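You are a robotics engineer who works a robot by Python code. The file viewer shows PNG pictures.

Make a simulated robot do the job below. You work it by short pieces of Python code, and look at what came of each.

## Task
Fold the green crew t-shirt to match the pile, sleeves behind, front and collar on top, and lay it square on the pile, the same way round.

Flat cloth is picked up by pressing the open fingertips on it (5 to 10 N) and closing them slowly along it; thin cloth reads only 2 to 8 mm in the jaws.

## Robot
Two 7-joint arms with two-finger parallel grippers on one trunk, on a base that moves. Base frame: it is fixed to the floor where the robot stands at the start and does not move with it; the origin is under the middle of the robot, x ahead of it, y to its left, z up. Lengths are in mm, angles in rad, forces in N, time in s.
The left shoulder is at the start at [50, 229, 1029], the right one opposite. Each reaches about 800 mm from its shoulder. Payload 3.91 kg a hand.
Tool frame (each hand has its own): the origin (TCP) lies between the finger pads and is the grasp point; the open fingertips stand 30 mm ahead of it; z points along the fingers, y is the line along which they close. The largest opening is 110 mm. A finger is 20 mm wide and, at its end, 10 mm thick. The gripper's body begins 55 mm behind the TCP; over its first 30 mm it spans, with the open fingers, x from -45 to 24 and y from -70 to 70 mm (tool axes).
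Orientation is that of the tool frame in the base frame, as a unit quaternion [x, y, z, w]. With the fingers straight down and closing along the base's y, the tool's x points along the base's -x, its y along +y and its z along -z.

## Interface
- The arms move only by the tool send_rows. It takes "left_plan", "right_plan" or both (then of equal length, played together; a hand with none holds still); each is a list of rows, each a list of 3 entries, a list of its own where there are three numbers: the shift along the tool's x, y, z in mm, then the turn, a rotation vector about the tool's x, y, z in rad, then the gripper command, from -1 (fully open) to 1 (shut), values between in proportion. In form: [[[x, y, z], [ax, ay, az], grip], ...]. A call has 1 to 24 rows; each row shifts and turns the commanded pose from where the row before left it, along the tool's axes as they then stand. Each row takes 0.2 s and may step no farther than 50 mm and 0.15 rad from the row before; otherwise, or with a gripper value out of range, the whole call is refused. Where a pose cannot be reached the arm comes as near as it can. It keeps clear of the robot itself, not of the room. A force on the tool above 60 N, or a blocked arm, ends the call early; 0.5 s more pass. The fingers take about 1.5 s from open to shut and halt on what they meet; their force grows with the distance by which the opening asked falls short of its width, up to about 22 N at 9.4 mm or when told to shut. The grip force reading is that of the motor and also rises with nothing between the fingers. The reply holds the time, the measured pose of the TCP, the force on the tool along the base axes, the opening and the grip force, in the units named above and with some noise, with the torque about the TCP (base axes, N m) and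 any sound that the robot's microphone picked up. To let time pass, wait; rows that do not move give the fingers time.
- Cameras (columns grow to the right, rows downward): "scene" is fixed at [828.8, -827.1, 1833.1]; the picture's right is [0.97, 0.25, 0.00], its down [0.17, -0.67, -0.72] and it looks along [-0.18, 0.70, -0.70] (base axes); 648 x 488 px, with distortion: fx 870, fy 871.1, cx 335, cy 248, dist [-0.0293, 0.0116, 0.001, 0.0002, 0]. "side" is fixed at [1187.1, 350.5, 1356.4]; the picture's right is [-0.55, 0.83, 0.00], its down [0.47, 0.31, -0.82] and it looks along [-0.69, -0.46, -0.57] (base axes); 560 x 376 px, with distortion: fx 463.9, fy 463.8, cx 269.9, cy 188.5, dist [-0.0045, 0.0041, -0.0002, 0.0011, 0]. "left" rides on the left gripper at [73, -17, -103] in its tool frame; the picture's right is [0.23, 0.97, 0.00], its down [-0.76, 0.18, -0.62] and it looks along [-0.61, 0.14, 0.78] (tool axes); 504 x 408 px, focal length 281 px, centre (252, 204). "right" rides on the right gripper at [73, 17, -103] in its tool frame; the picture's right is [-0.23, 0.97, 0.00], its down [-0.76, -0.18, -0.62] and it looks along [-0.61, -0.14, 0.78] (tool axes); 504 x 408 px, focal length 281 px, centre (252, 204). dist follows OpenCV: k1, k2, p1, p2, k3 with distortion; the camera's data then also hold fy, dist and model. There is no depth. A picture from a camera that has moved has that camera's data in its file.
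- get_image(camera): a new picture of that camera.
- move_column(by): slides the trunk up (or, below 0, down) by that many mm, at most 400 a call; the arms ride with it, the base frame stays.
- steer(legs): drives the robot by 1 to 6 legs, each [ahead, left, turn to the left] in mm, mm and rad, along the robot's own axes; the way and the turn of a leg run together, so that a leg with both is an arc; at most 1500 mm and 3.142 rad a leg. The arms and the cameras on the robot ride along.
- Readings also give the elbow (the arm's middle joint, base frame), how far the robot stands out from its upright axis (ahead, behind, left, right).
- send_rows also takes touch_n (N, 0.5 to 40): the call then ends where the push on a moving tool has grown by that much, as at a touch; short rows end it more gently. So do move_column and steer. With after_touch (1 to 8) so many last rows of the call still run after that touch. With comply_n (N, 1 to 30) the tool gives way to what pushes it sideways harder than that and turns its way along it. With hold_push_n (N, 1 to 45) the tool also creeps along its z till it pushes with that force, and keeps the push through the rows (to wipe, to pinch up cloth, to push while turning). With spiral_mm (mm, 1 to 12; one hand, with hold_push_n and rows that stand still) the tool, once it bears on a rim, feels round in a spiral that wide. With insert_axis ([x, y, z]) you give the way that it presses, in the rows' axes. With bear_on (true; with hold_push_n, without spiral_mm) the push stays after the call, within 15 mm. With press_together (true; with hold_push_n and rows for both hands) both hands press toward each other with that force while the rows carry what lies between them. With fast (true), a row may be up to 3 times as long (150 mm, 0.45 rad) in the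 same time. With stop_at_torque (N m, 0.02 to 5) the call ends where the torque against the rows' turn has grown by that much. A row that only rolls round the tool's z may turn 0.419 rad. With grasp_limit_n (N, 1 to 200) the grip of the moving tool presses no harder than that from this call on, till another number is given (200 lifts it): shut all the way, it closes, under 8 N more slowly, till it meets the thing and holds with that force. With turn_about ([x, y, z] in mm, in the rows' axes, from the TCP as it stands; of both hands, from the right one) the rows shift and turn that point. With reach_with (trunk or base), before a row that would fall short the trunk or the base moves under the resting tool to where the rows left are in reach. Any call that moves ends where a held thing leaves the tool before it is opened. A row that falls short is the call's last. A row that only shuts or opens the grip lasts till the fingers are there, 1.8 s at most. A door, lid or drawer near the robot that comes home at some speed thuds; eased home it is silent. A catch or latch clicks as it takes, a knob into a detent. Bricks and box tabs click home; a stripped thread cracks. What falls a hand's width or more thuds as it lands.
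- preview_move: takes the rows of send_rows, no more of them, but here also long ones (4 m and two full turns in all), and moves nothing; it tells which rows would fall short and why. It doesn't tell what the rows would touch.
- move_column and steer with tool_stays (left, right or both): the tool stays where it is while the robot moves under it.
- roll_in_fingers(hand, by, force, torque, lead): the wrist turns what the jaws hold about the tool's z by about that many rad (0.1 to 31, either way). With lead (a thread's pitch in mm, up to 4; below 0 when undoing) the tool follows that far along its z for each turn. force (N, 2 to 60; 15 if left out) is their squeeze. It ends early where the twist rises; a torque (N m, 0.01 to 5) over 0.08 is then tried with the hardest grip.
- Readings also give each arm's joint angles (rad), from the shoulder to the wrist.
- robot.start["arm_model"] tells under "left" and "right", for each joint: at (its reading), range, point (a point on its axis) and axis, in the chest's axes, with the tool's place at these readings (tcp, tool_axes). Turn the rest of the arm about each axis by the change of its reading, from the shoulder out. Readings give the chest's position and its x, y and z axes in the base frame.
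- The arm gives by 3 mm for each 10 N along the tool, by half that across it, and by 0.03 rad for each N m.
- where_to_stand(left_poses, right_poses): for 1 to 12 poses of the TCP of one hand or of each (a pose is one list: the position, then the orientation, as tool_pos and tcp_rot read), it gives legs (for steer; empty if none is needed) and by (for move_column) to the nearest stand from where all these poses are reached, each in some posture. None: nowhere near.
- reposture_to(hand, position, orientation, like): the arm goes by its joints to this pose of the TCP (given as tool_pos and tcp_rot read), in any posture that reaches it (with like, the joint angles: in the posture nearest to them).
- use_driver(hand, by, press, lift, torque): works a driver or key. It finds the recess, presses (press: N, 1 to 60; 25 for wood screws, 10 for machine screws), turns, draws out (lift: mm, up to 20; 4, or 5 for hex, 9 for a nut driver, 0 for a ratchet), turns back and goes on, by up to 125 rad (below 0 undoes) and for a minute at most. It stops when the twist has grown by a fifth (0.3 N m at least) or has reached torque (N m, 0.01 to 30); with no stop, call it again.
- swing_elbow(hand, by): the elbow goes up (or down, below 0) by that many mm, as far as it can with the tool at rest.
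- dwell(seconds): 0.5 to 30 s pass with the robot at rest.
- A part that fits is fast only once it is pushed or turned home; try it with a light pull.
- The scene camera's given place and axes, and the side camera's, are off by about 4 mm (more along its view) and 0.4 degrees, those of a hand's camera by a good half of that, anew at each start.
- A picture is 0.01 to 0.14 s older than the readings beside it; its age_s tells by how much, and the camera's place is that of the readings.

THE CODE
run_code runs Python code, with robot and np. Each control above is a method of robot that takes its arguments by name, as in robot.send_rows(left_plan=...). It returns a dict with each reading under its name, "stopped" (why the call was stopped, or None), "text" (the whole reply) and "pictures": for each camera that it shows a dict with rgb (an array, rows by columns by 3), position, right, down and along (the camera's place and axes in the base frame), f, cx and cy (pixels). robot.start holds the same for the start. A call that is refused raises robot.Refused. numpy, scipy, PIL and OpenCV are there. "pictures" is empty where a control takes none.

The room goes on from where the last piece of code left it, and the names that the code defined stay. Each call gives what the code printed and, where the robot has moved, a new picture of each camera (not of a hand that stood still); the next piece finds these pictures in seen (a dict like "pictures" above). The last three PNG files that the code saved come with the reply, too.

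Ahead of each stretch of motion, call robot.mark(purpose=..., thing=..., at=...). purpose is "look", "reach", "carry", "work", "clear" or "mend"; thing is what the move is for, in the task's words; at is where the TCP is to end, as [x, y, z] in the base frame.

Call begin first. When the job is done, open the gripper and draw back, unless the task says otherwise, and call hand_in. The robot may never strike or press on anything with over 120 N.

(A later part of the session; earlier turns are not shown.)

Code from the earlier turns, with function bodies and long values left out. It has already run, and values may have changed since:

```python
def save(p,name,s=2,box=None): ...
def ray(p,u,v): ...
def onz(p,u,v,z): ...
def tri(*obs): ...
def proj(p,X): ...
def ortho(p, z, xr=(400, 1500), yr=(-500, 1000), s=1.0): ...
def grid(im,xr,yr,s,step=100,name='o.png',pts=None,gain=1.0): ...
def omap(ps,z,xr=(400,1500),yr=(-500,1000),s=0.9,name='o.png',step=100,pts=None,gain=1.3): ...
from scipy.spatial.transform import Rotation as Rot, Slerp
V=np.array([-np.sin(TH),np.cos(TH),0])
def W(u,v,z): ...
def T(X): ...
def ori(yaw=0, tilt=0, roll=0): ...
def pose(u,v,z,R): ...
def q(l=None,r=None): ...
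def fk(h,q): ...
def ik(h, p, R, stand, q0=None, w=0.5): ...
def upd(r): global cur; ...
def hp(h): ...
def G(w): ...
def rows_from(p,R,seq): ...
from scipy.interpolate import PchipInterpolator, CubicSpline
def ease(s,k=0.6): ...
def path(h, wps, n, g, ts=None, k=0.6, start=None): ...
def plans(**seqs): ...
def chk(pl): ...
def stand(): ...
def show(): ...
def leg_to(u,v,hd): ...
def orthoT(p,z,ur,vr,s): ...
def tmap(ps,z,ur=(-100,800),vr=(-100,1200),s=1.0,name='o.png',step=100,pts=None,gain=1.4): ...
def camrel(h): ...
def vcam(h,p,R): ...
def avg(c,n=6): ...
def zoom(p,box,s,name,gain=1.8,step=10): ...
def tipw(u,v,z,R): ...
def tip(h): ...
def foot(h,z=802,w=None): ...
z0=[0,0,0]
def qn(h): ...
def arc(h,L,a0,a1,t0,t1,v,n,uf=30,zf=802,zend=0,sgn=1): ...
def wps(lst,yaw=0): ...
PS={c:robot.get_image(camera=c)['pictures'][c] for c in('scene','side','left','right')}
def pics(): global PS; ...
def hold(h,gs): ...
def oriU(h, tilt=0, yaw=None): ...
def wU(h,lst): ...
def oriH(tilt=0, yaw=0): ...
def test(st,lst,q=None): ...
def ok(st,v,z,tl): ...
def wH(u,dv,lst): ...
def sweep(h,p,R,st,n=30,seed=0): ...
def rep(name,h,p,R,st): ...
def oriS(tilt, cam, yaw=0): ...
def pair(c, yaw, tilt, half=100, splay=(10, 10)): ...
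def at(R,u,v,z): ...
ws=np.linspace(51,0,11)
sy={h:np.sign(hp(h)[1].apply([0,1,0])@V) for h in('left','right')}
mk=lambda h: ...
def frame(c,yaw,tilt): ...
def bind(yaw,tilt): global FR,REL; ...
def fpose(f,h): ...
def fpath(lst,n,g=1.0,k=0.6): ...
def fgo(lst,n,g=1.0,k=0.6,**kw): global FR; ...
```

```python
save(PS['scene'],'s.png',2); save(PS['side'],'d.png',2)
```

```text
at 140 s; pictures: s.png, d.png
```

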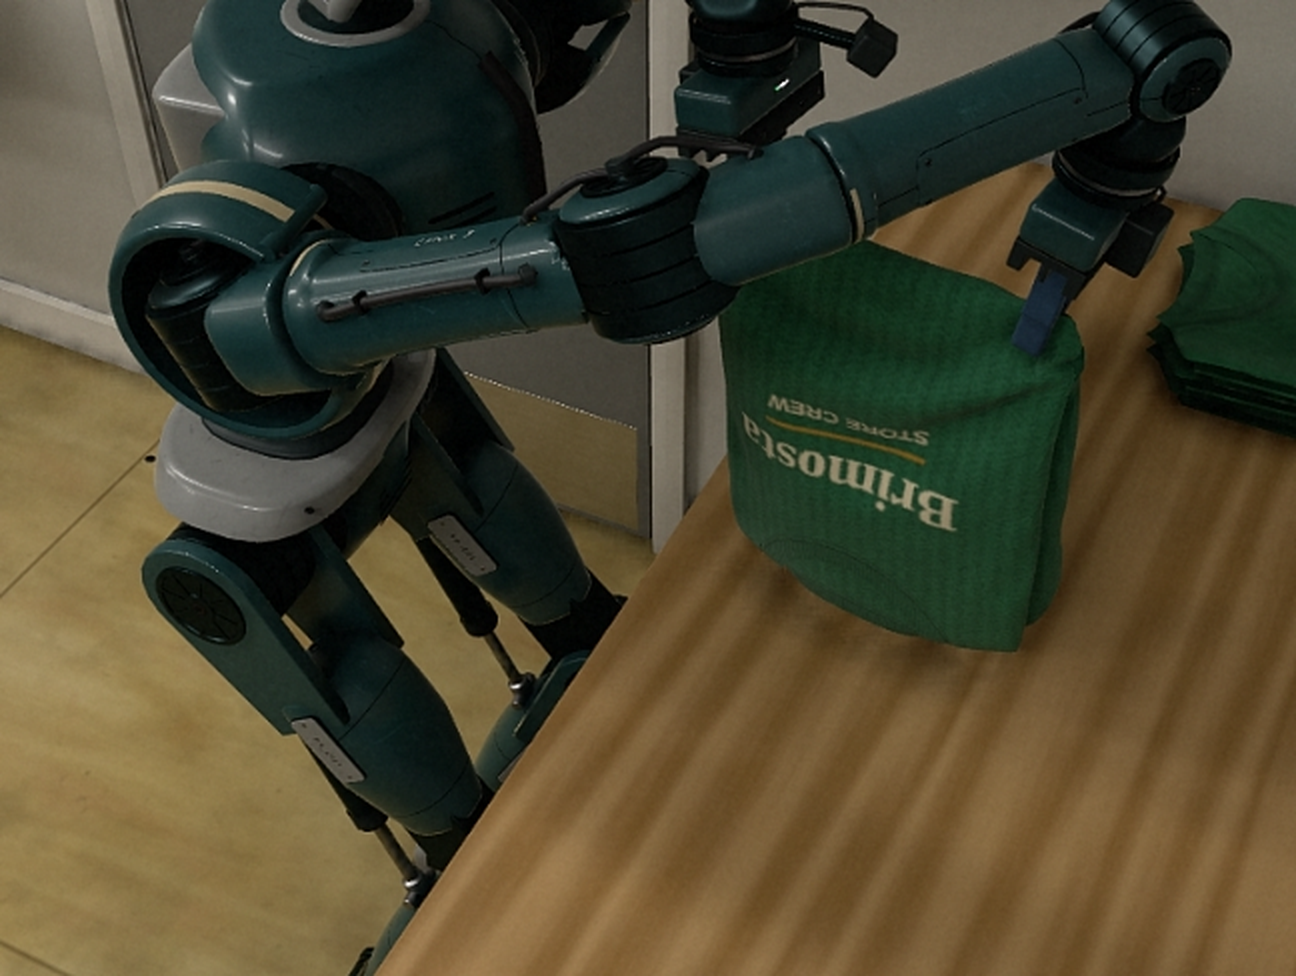

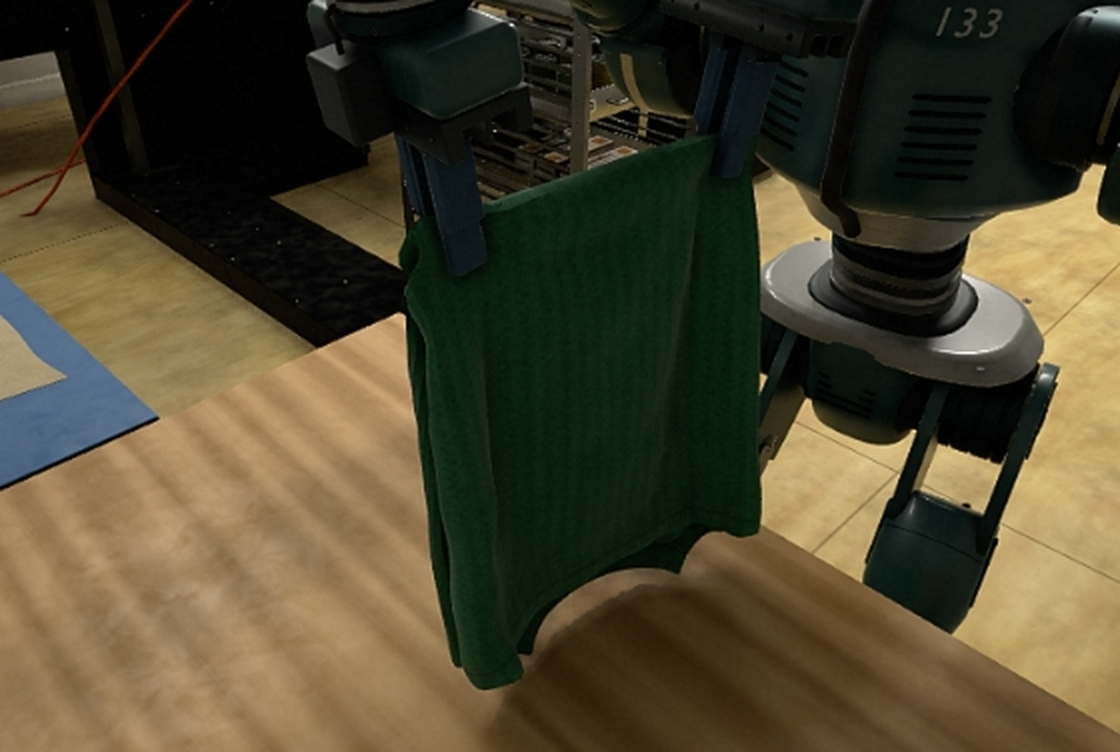

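```python
robot.mark(purpose='work',thing='green crew t-shirt: turn it front up',at=[float(x) for x in W(-35,470,1160)])
ok=fgo([(90,470,1140,45,-10),(-35,470,1135,0,-18)],20)
if ok:
    save(PS['scene'],'s.png',2); save(PS['side'],'d.png',2)
```

```text
left_plan 20 max step 12.0 0.098
right_plan 20 max step 22.1 0.098
every row is in reach
t 144.2 stand (np.float64(-261.3), np.float64(451.1), np.float64(5.8), 1148.1) stopped None
left tcp [ -23.9  574.3 1162.9] tip [ -33.2  569.1 1134.9] w 7.6 gf 16.5 F [-0.2, -0.1, -0.6] elbow [   9.2  871.1 1199.1] q [1.723, 0.604, -1.025, 2.096, -0.764, 1.845, 0.113]
right tcp [ -26.   366.3 1162. ] tip [ -35.   371.3 1133.8] w 8.4 gf 16.8 F [-0.1, -0.1, -0.8] elbow [ -29.1   39.1 1338.2] q [2.539, 0.777, -1.862, 2.215, -0.456, 1.41, -0.171]
at 145 s; pictures: scene, right, left, side, s.png, d.png
```

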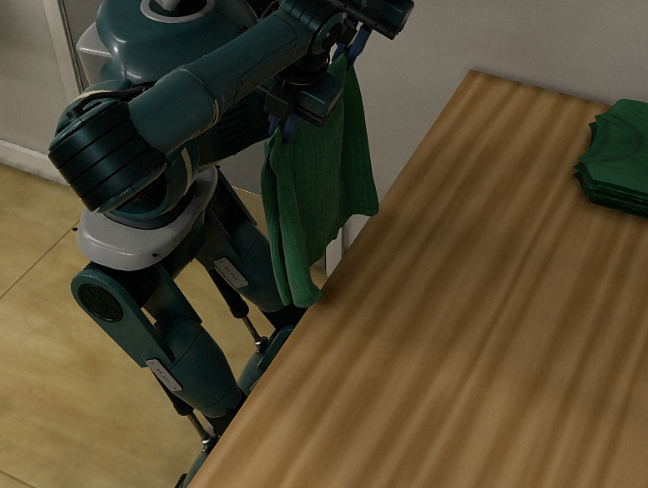

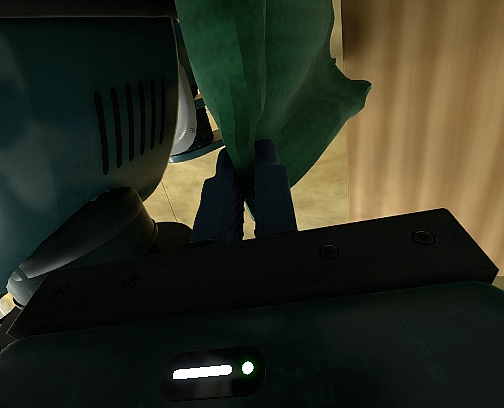

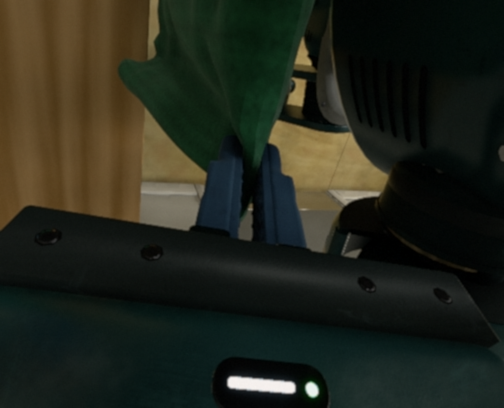

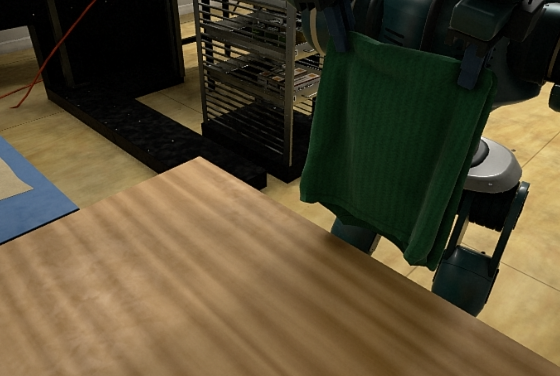

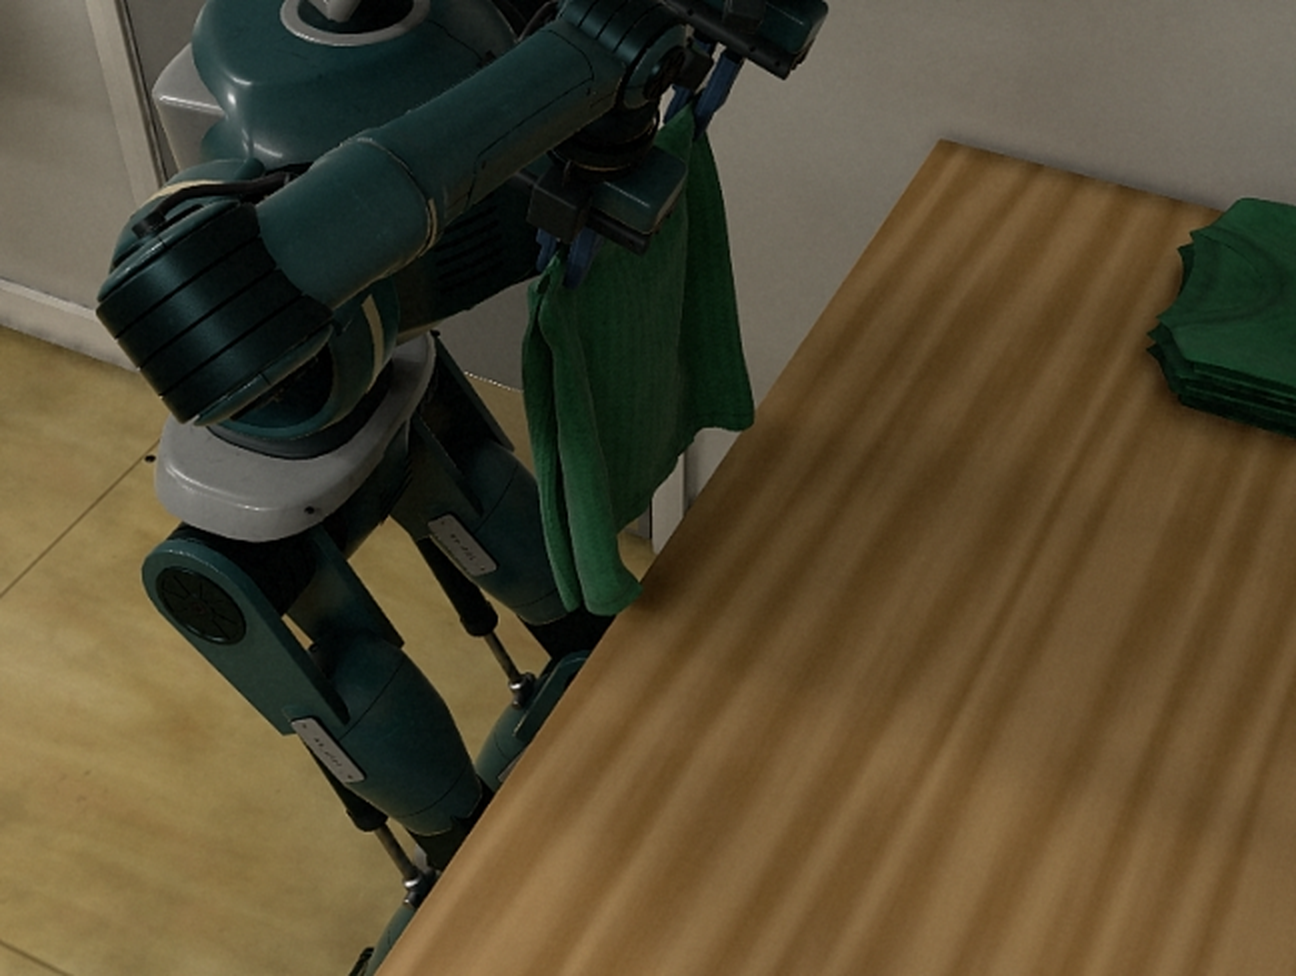

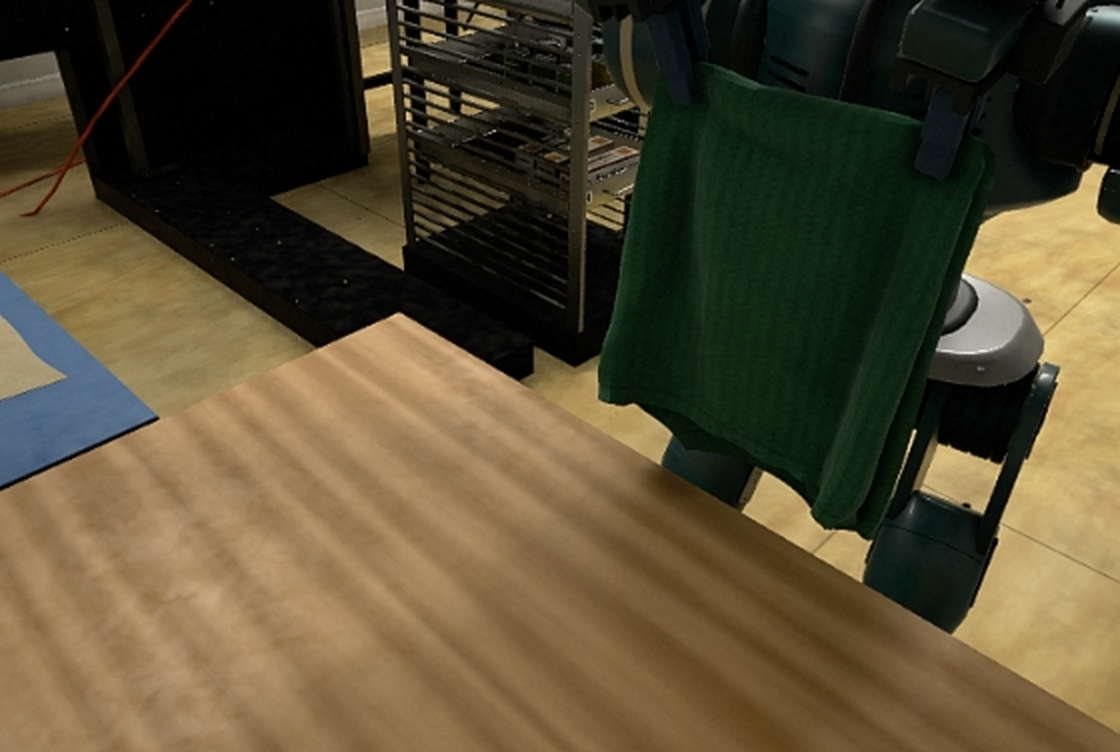

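```python
for nm,obs in (('R hem',[(PS['scene'],321,294),(PS['right'],370,85)]),('L hem',[(PS['scene'],377,212),(PS['left'],120,68)])):
    X,e=tri(*obs);print(nm,T(X),e,proj(PS['side'],X).round())
# table edge as seen by the hand cameras
for c,px in (('right',[(343,10),(348,210)]),('left',[(148,10),(139,210)])):
    print(c,[T(onz(PS[c],*p,800)) for p in px])
zoom(PS['scene'],(240,100,400,330),5,'a.png',step=20)
zoom(PS['side'],(280,20,540,300),4,'b.png',step=20)
```

```text
R hem [ 25.7 357.5 871.9] [3.3, 3.3] [[308. 198. 833.]]
L hem [ 32.6 569.8 868.3] [3.0, 3.0] [[411. 259. 708.]]
right [array([ -9.1, 443.3, 800. ]), array([-18.4, 131.7, 800. ])]
left [array([  3.5, 503.2, 800. ]), array([  5. , 811.2, 800. ])]
at 145 s; pictures: a.png, b.png
```

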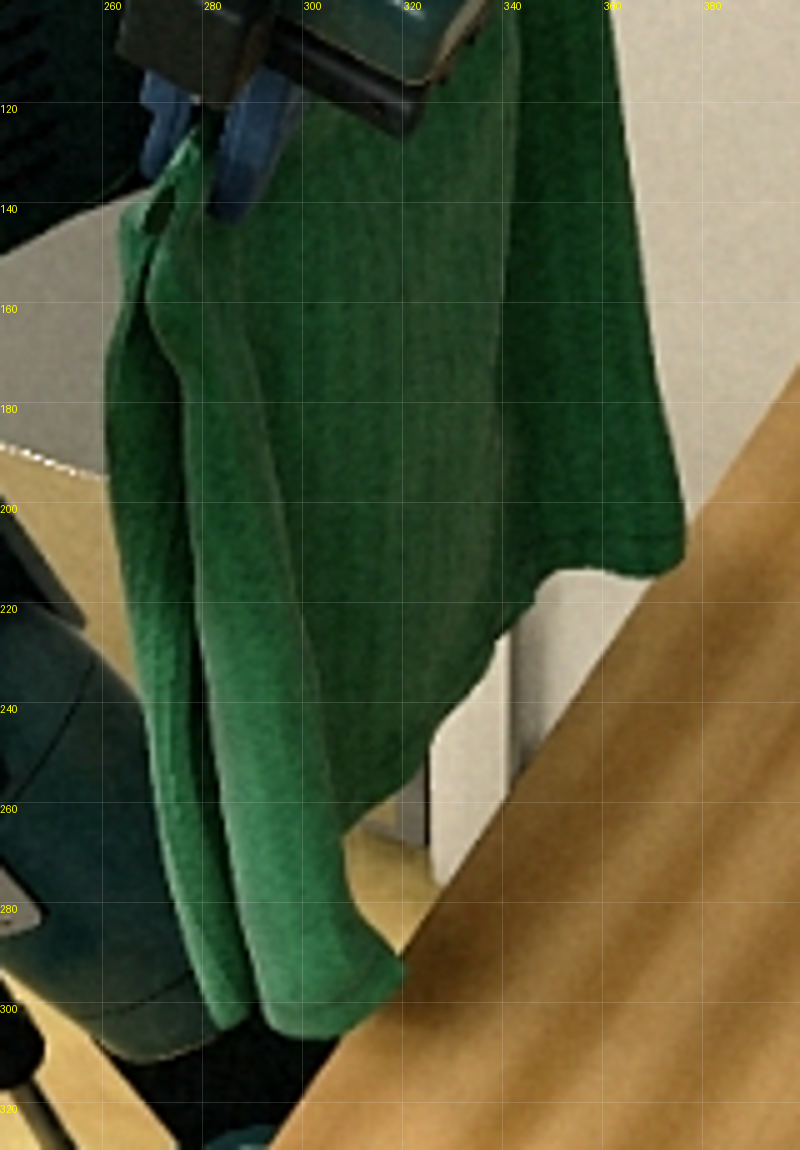

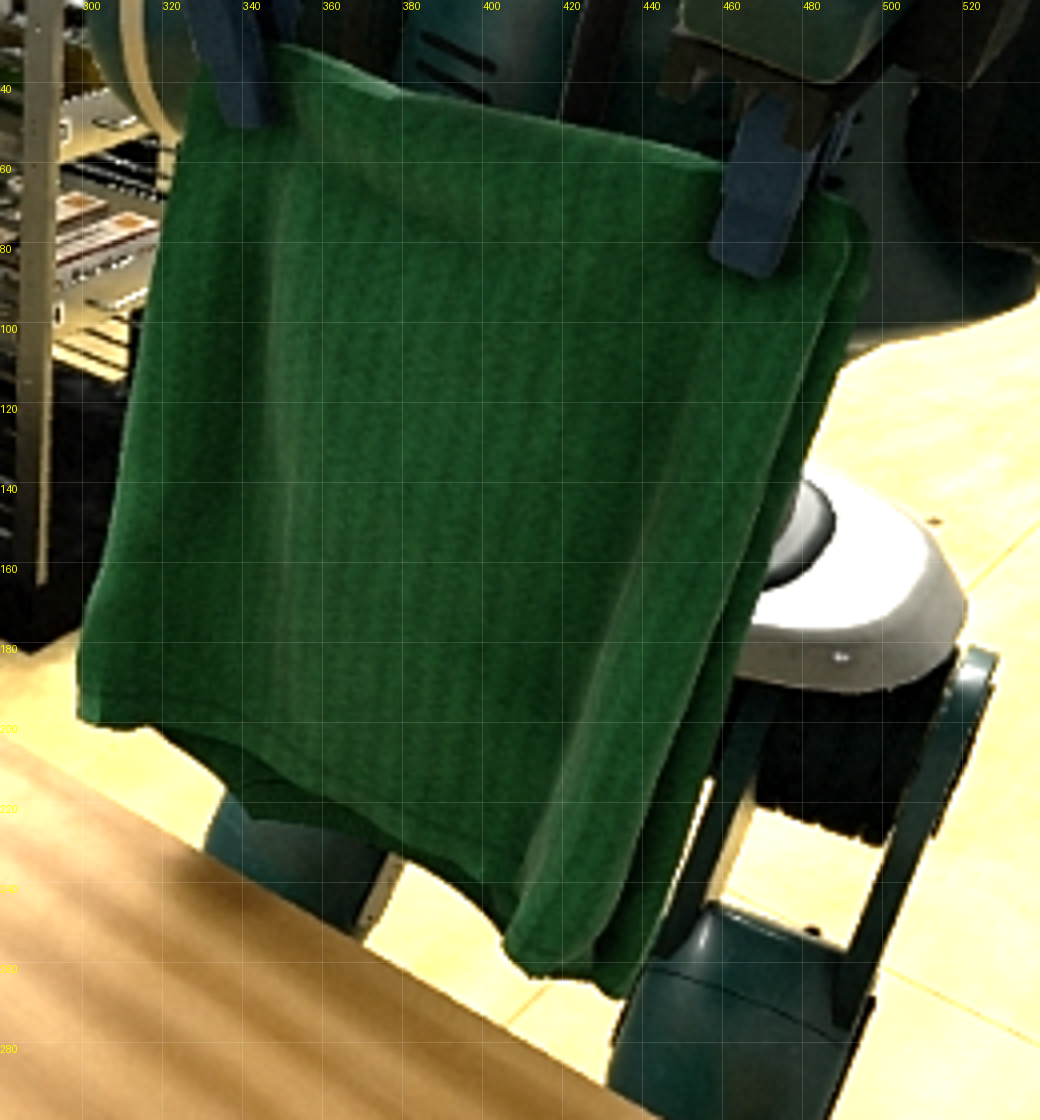

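```python
robot.mark(purpose='work',thing='green crew t-shirt: lay it front up over the table edge',at=[float(x) for x in W(215,470,857)])
lst=[(-72,470,1100,0,-26),(-72,470,1020,0,-26)]
sq,fe=fpath(lst,8);pl=plans(**sq);chk(pl);print(robot.preview_move(**pl)['text'])
lst=[(-74,470,1098,0,-26),(-70,470,1005,0,-26),(20,470,950,0,-28),(115,470,880,0,-33),(198,470,834,0,-38)]
sq,fe=fpath(lst,24,1.0,0.4);pl=plans(**sq);chk(pl);print(robot.preview_move(**pl)['text'])
for x in sq['left']: print(T(x[0]+x[1].apply([0,0,30])))
```

```text
left_plan 8 max step 20.4 0.053
right_plan 8 max step 20.4 0.053
every row is in reach
left_plan 24 max step 29.0 0.045
right_plan 24 max step 29.0 0.045
every row is in reach
[ -46.1  568.4 1128.9]
[ -58.7  568.4 1120.2]
[ -69.1  568.4 1109.6]
[ -72.9  568.4 1096.7]
[ -72.7  568.4 1079.4]
[ -72.1  568.4 1057.7]
[ -71.1  568.4 1034.2]
[ -69.6  568.4 1012.7]
[-65.3 568.4 996.9]
[-49.3 568.4 984. ]
[-25.2 568.4 972.5]
[  1.2 568.4 961.2]
[ 23.8 568.4 948.7]
[ 43.  568.4 934.9]
[ 61.5 568.4 920.6]
[ 79.5 568.4 906.6]
[ 97.  568.4 893.5]
[114.2 568.4 881.7]
[130.8 568.4 871.3]
[146.7 568.4 862. ]
[161.6 568.4 853.6]
[175.4 568.4 846.3]
[188.  568.4 839.8]
[199.2 568.4 834.3]
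at 145 s; pictures: scene, side
```

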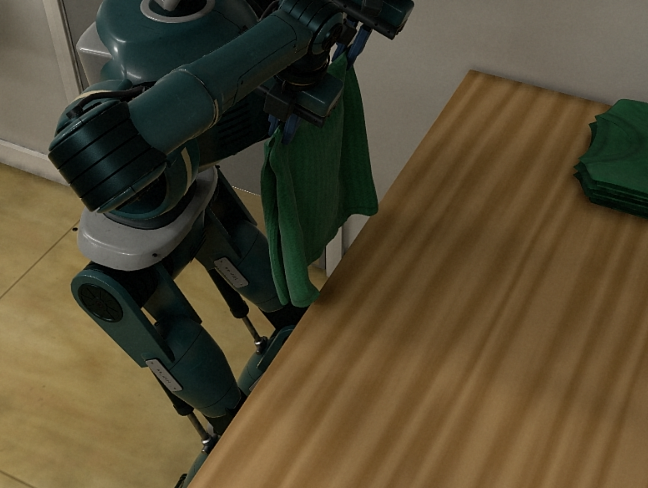

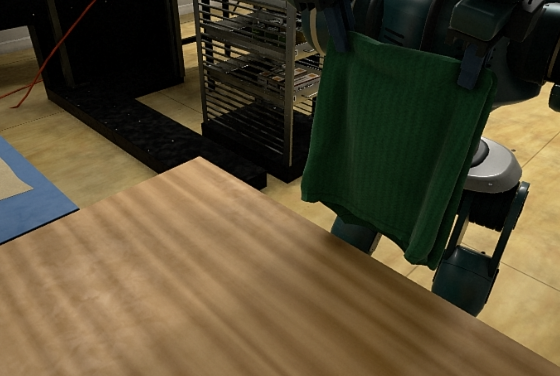

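```python
ok=fgo([(-73,470,1100,0,-26),(-72,470,1015,0,-26)],11)
if ok:
    zoom(PS['scene'],(200,100,420,400),4,'a.png',step=20)
    zoom(PS['side'],(270,40,540,330),4,'b.png',step=20)
```

```text
left_plan 11 max step 15.7 0.041
right_plan 11 max step 15.7 0.041
every row is in reach
t 149.9 stand (np.float64(-261.3), np.float64(451.1), np.float64(5.8), 1148.0) stopped None
left tcp [ -58.4  572.5 1041.3] tip [ -71.6  567.2 1014.9] w 7.6 gf 16.4 F [0.1, 0.0, -0.5] elbow [  -4.   891.1 1119. ] q [1.426, 0.691, -1.178, 2.335, -0.977, 1.672, 0.094]
right tcp [ -60.6  367.1 1040.9] tip [ -73.4  372.4 1014.3] w 8.4 gf 16.6 F [-0.2, 0.0, -0.7] elbow [  11.9   49.1 1307.1] q [2.337, 0.747, -2.063, 2.466, -0.658, 1.059, -0.152]
at 150 s; pictures: scene, right, left, side, a.png, b.png
```

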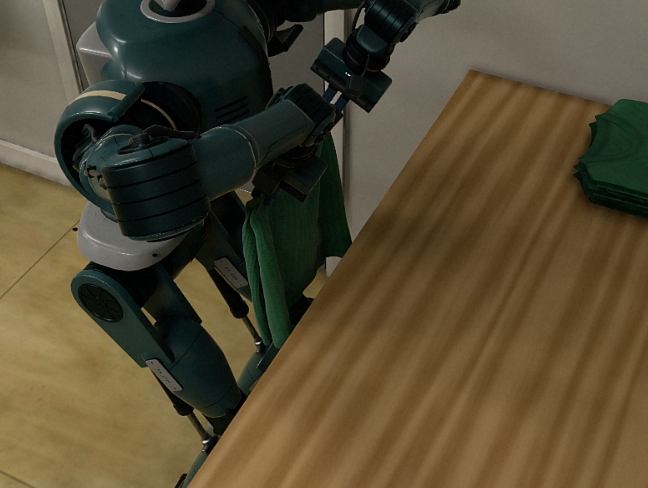

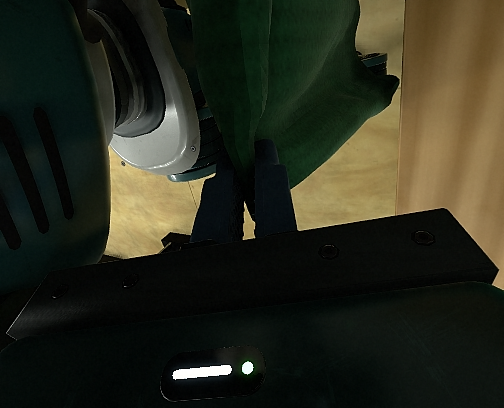

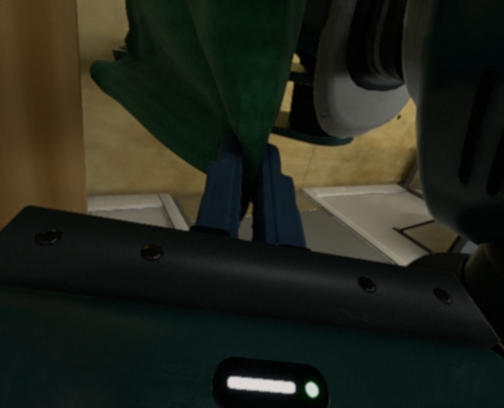

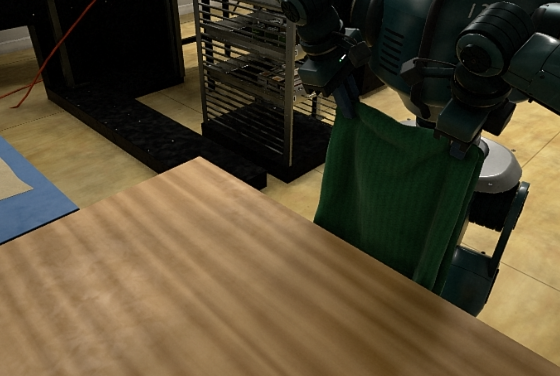

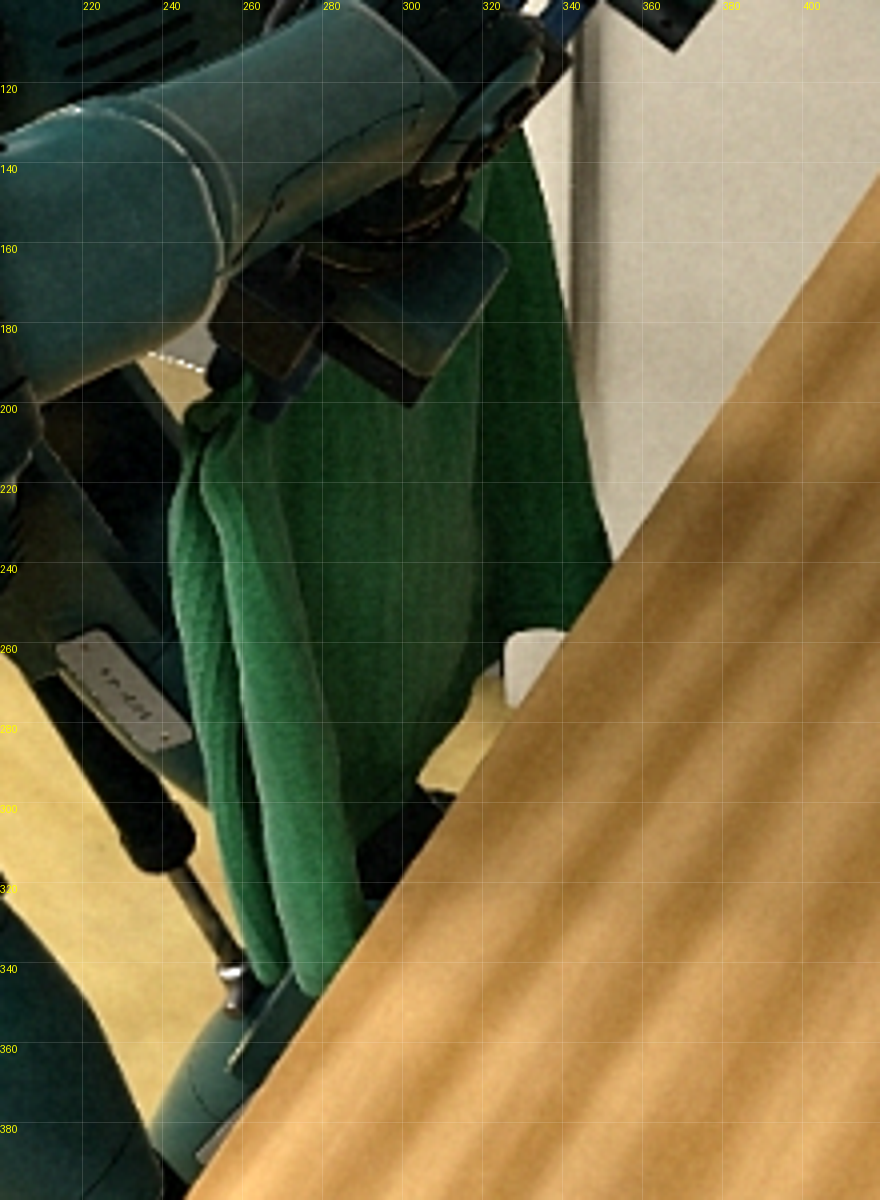

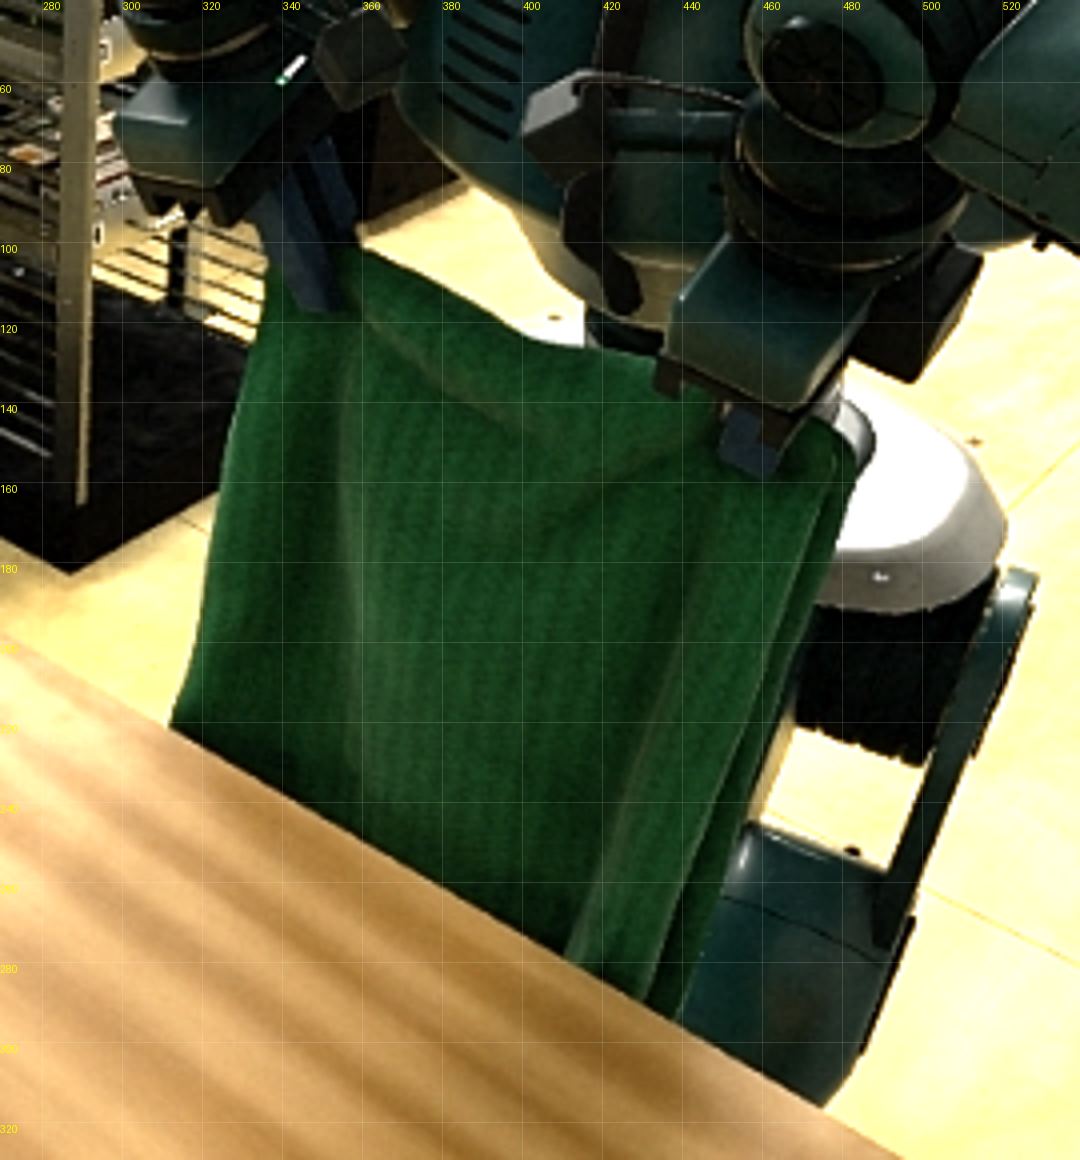

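```python
ok=fgo([(-58,470,968,0,-27),(8,470,922,0,-29),(105,470,868,0,-34),(196,470,834,0,-38)],22,1.0,0.7)
if ok:
    zoom(PS['scene'],(240,120,500,400),4,'a.png',step=20)
    zoom(PS['side'],(220,100,480,350),4,'b.png',step=20)
```

```text
left_plan 22 max step 22.0 0.018
right_plan 22 max step 22.0 0.018
every row is in reach
t 155.6 stand (np.float64(-261.3), np.float64(451.1), np.float64(5.8), 1148.5) stopped None
left tcp [215.3 573.  858.4] tip [196.8 567.9 835.3] w 7.6 gf 16.9 F [-0.5, 0.2, 0.5] elbow [  61.2  725.5 1059.9] q [1.274, 0.103, -1.447, 0.686, -1.347, 1.902, -0.991]
right tcp [213.  364.1 857.4] tip [195.1 369.3 833.9] w 8.4 gf 16.2 F [-0.3, -0.3, 0.2] elbow [ 118.1  165.9 1146.9] q [1.604, 0.354, -2.185, 1.093, -0.668, 1.47, -0.955]
at 156 s; pictures: scene, right, left, side, a.png, b.png
```

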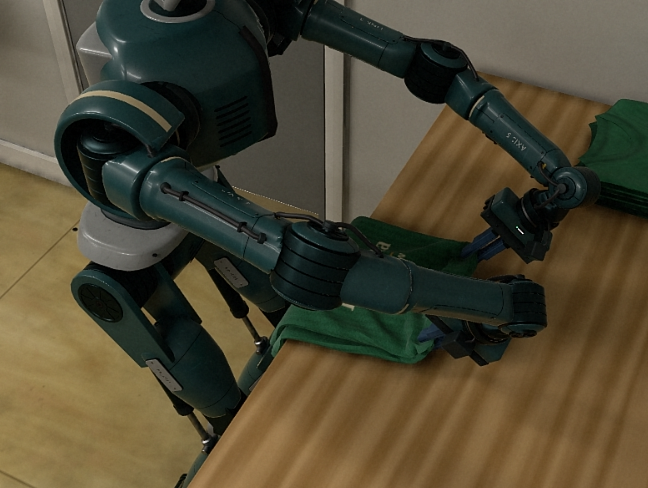

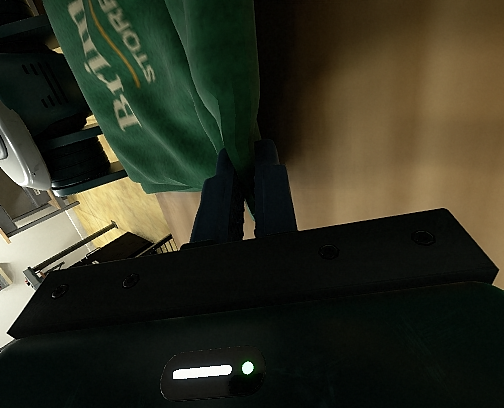

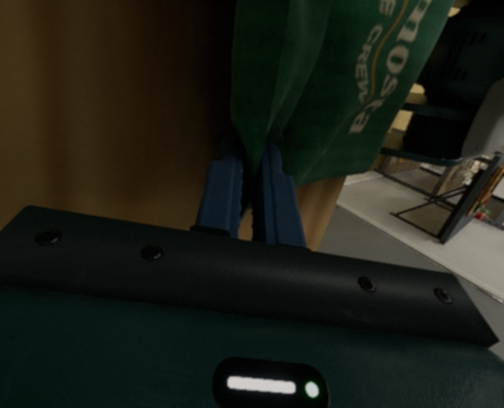

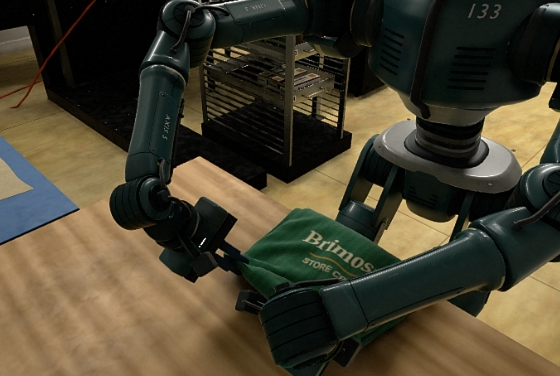

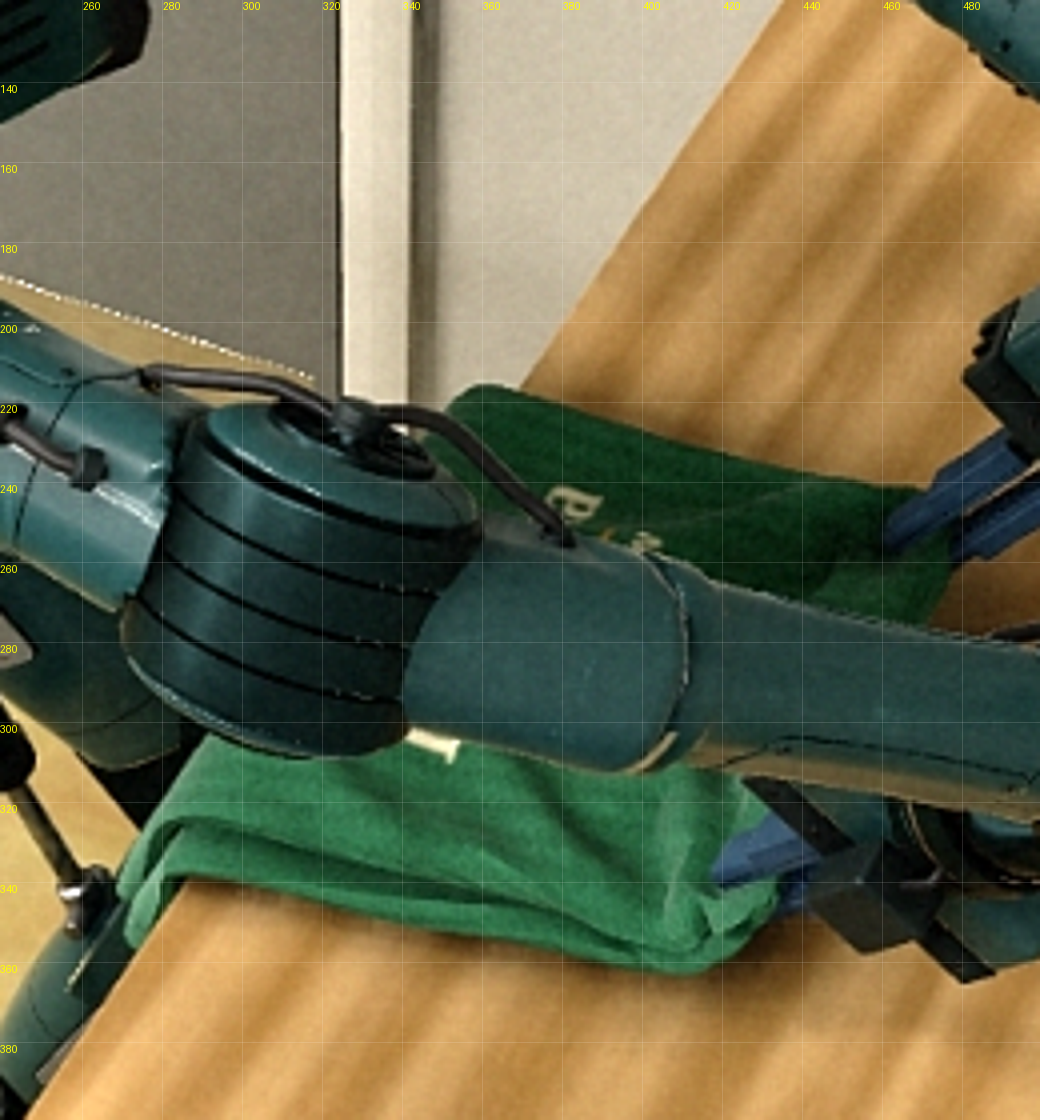

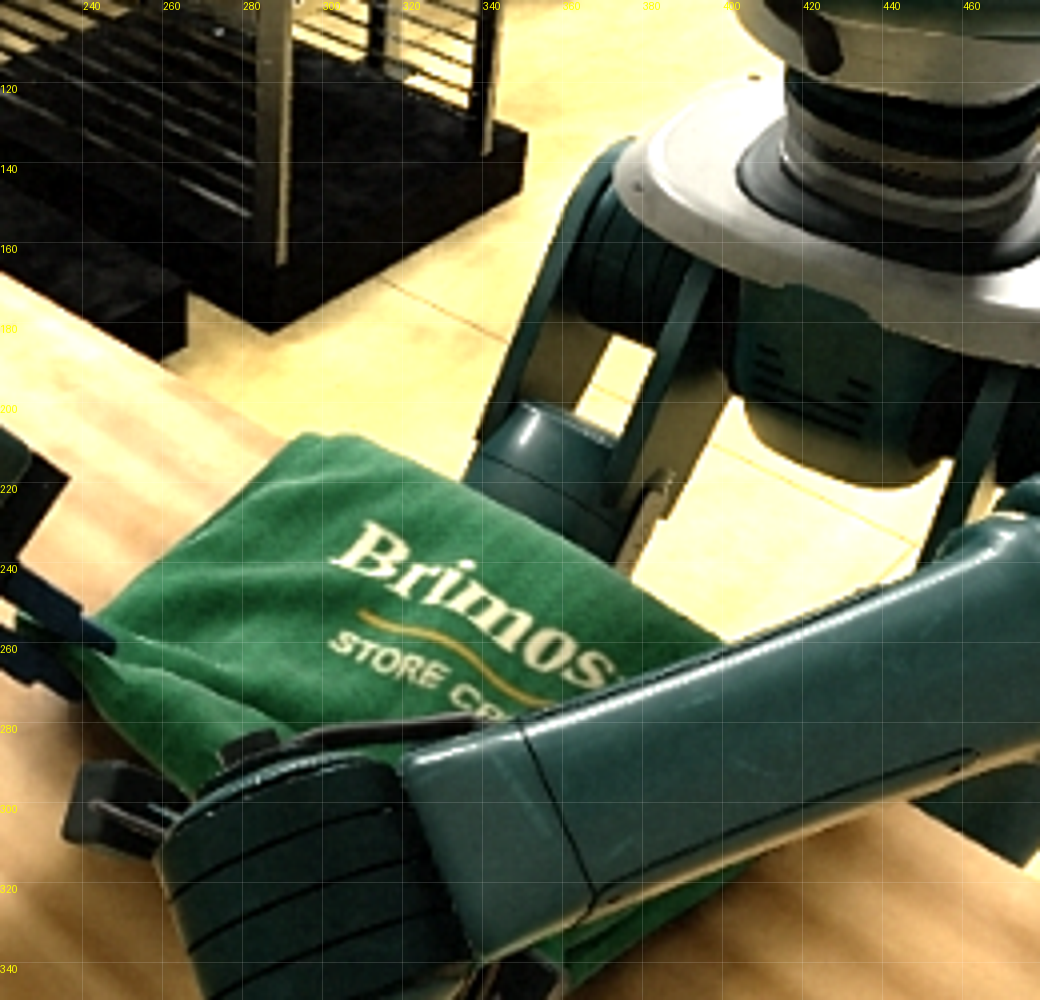

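```python
A={c:avg(c,8) for c in('scene','side','left','right')}
def onv(p,x,y,v):
    o,d=ray(p,x,y);a=T(o);b=T(o+1000*d);t=(v-a[1])/(b[1]-a[1]);return (a+(b-a)*t).round(1)
print('edge',[T(onz(A['scene'],x,y,800)) for x,y in((286,338),(250,391),(369,216))])
for nm,(x,y) in dict(hem=(273,356),sh=(269,342),top=(284,323),nose=(415,362)).items():
    print(nm,[onv(A['scene'],x,y,v) for v in(325,335,345)])
zoom(A['scene'],(250,290,340,380),10,'a.png',gain=2.0,step=10)
zoom(A['right'],(40,0,300,260),4,'b.png',gain=1.8,step=20)
zoom(A['left'],(200,0,480,260),4,'c.png',gain=2.2,step=20)
```

```text
edge [array([ -9.5, 312. , 800. ]), array([-10.3, 200.5, 800. ]), array([ -7.1, 623.7, 800. ])]
hem [array([-43.5, 325. , 723.5]), array([-49.7, 335. , 708.9]), array([-55.9, 345. , 694.4])]
sh [array([-49. , 325. , 755.9]), array([-55.3, 335. , 741.8]), array([-61.5, 345. , 727.7])]
top [array([-19. , 325. , 816.9]), array([-24.9, 335. , 803.6]), array([-30.8, 345. , 790.3])]
nose [array([196.4, 325. , 837.6]), array([193.3, 335. , 824.5]), array([190.2, 345. , 811.5])]
at 157 s; pictures: a.png, b.png, c.png
```

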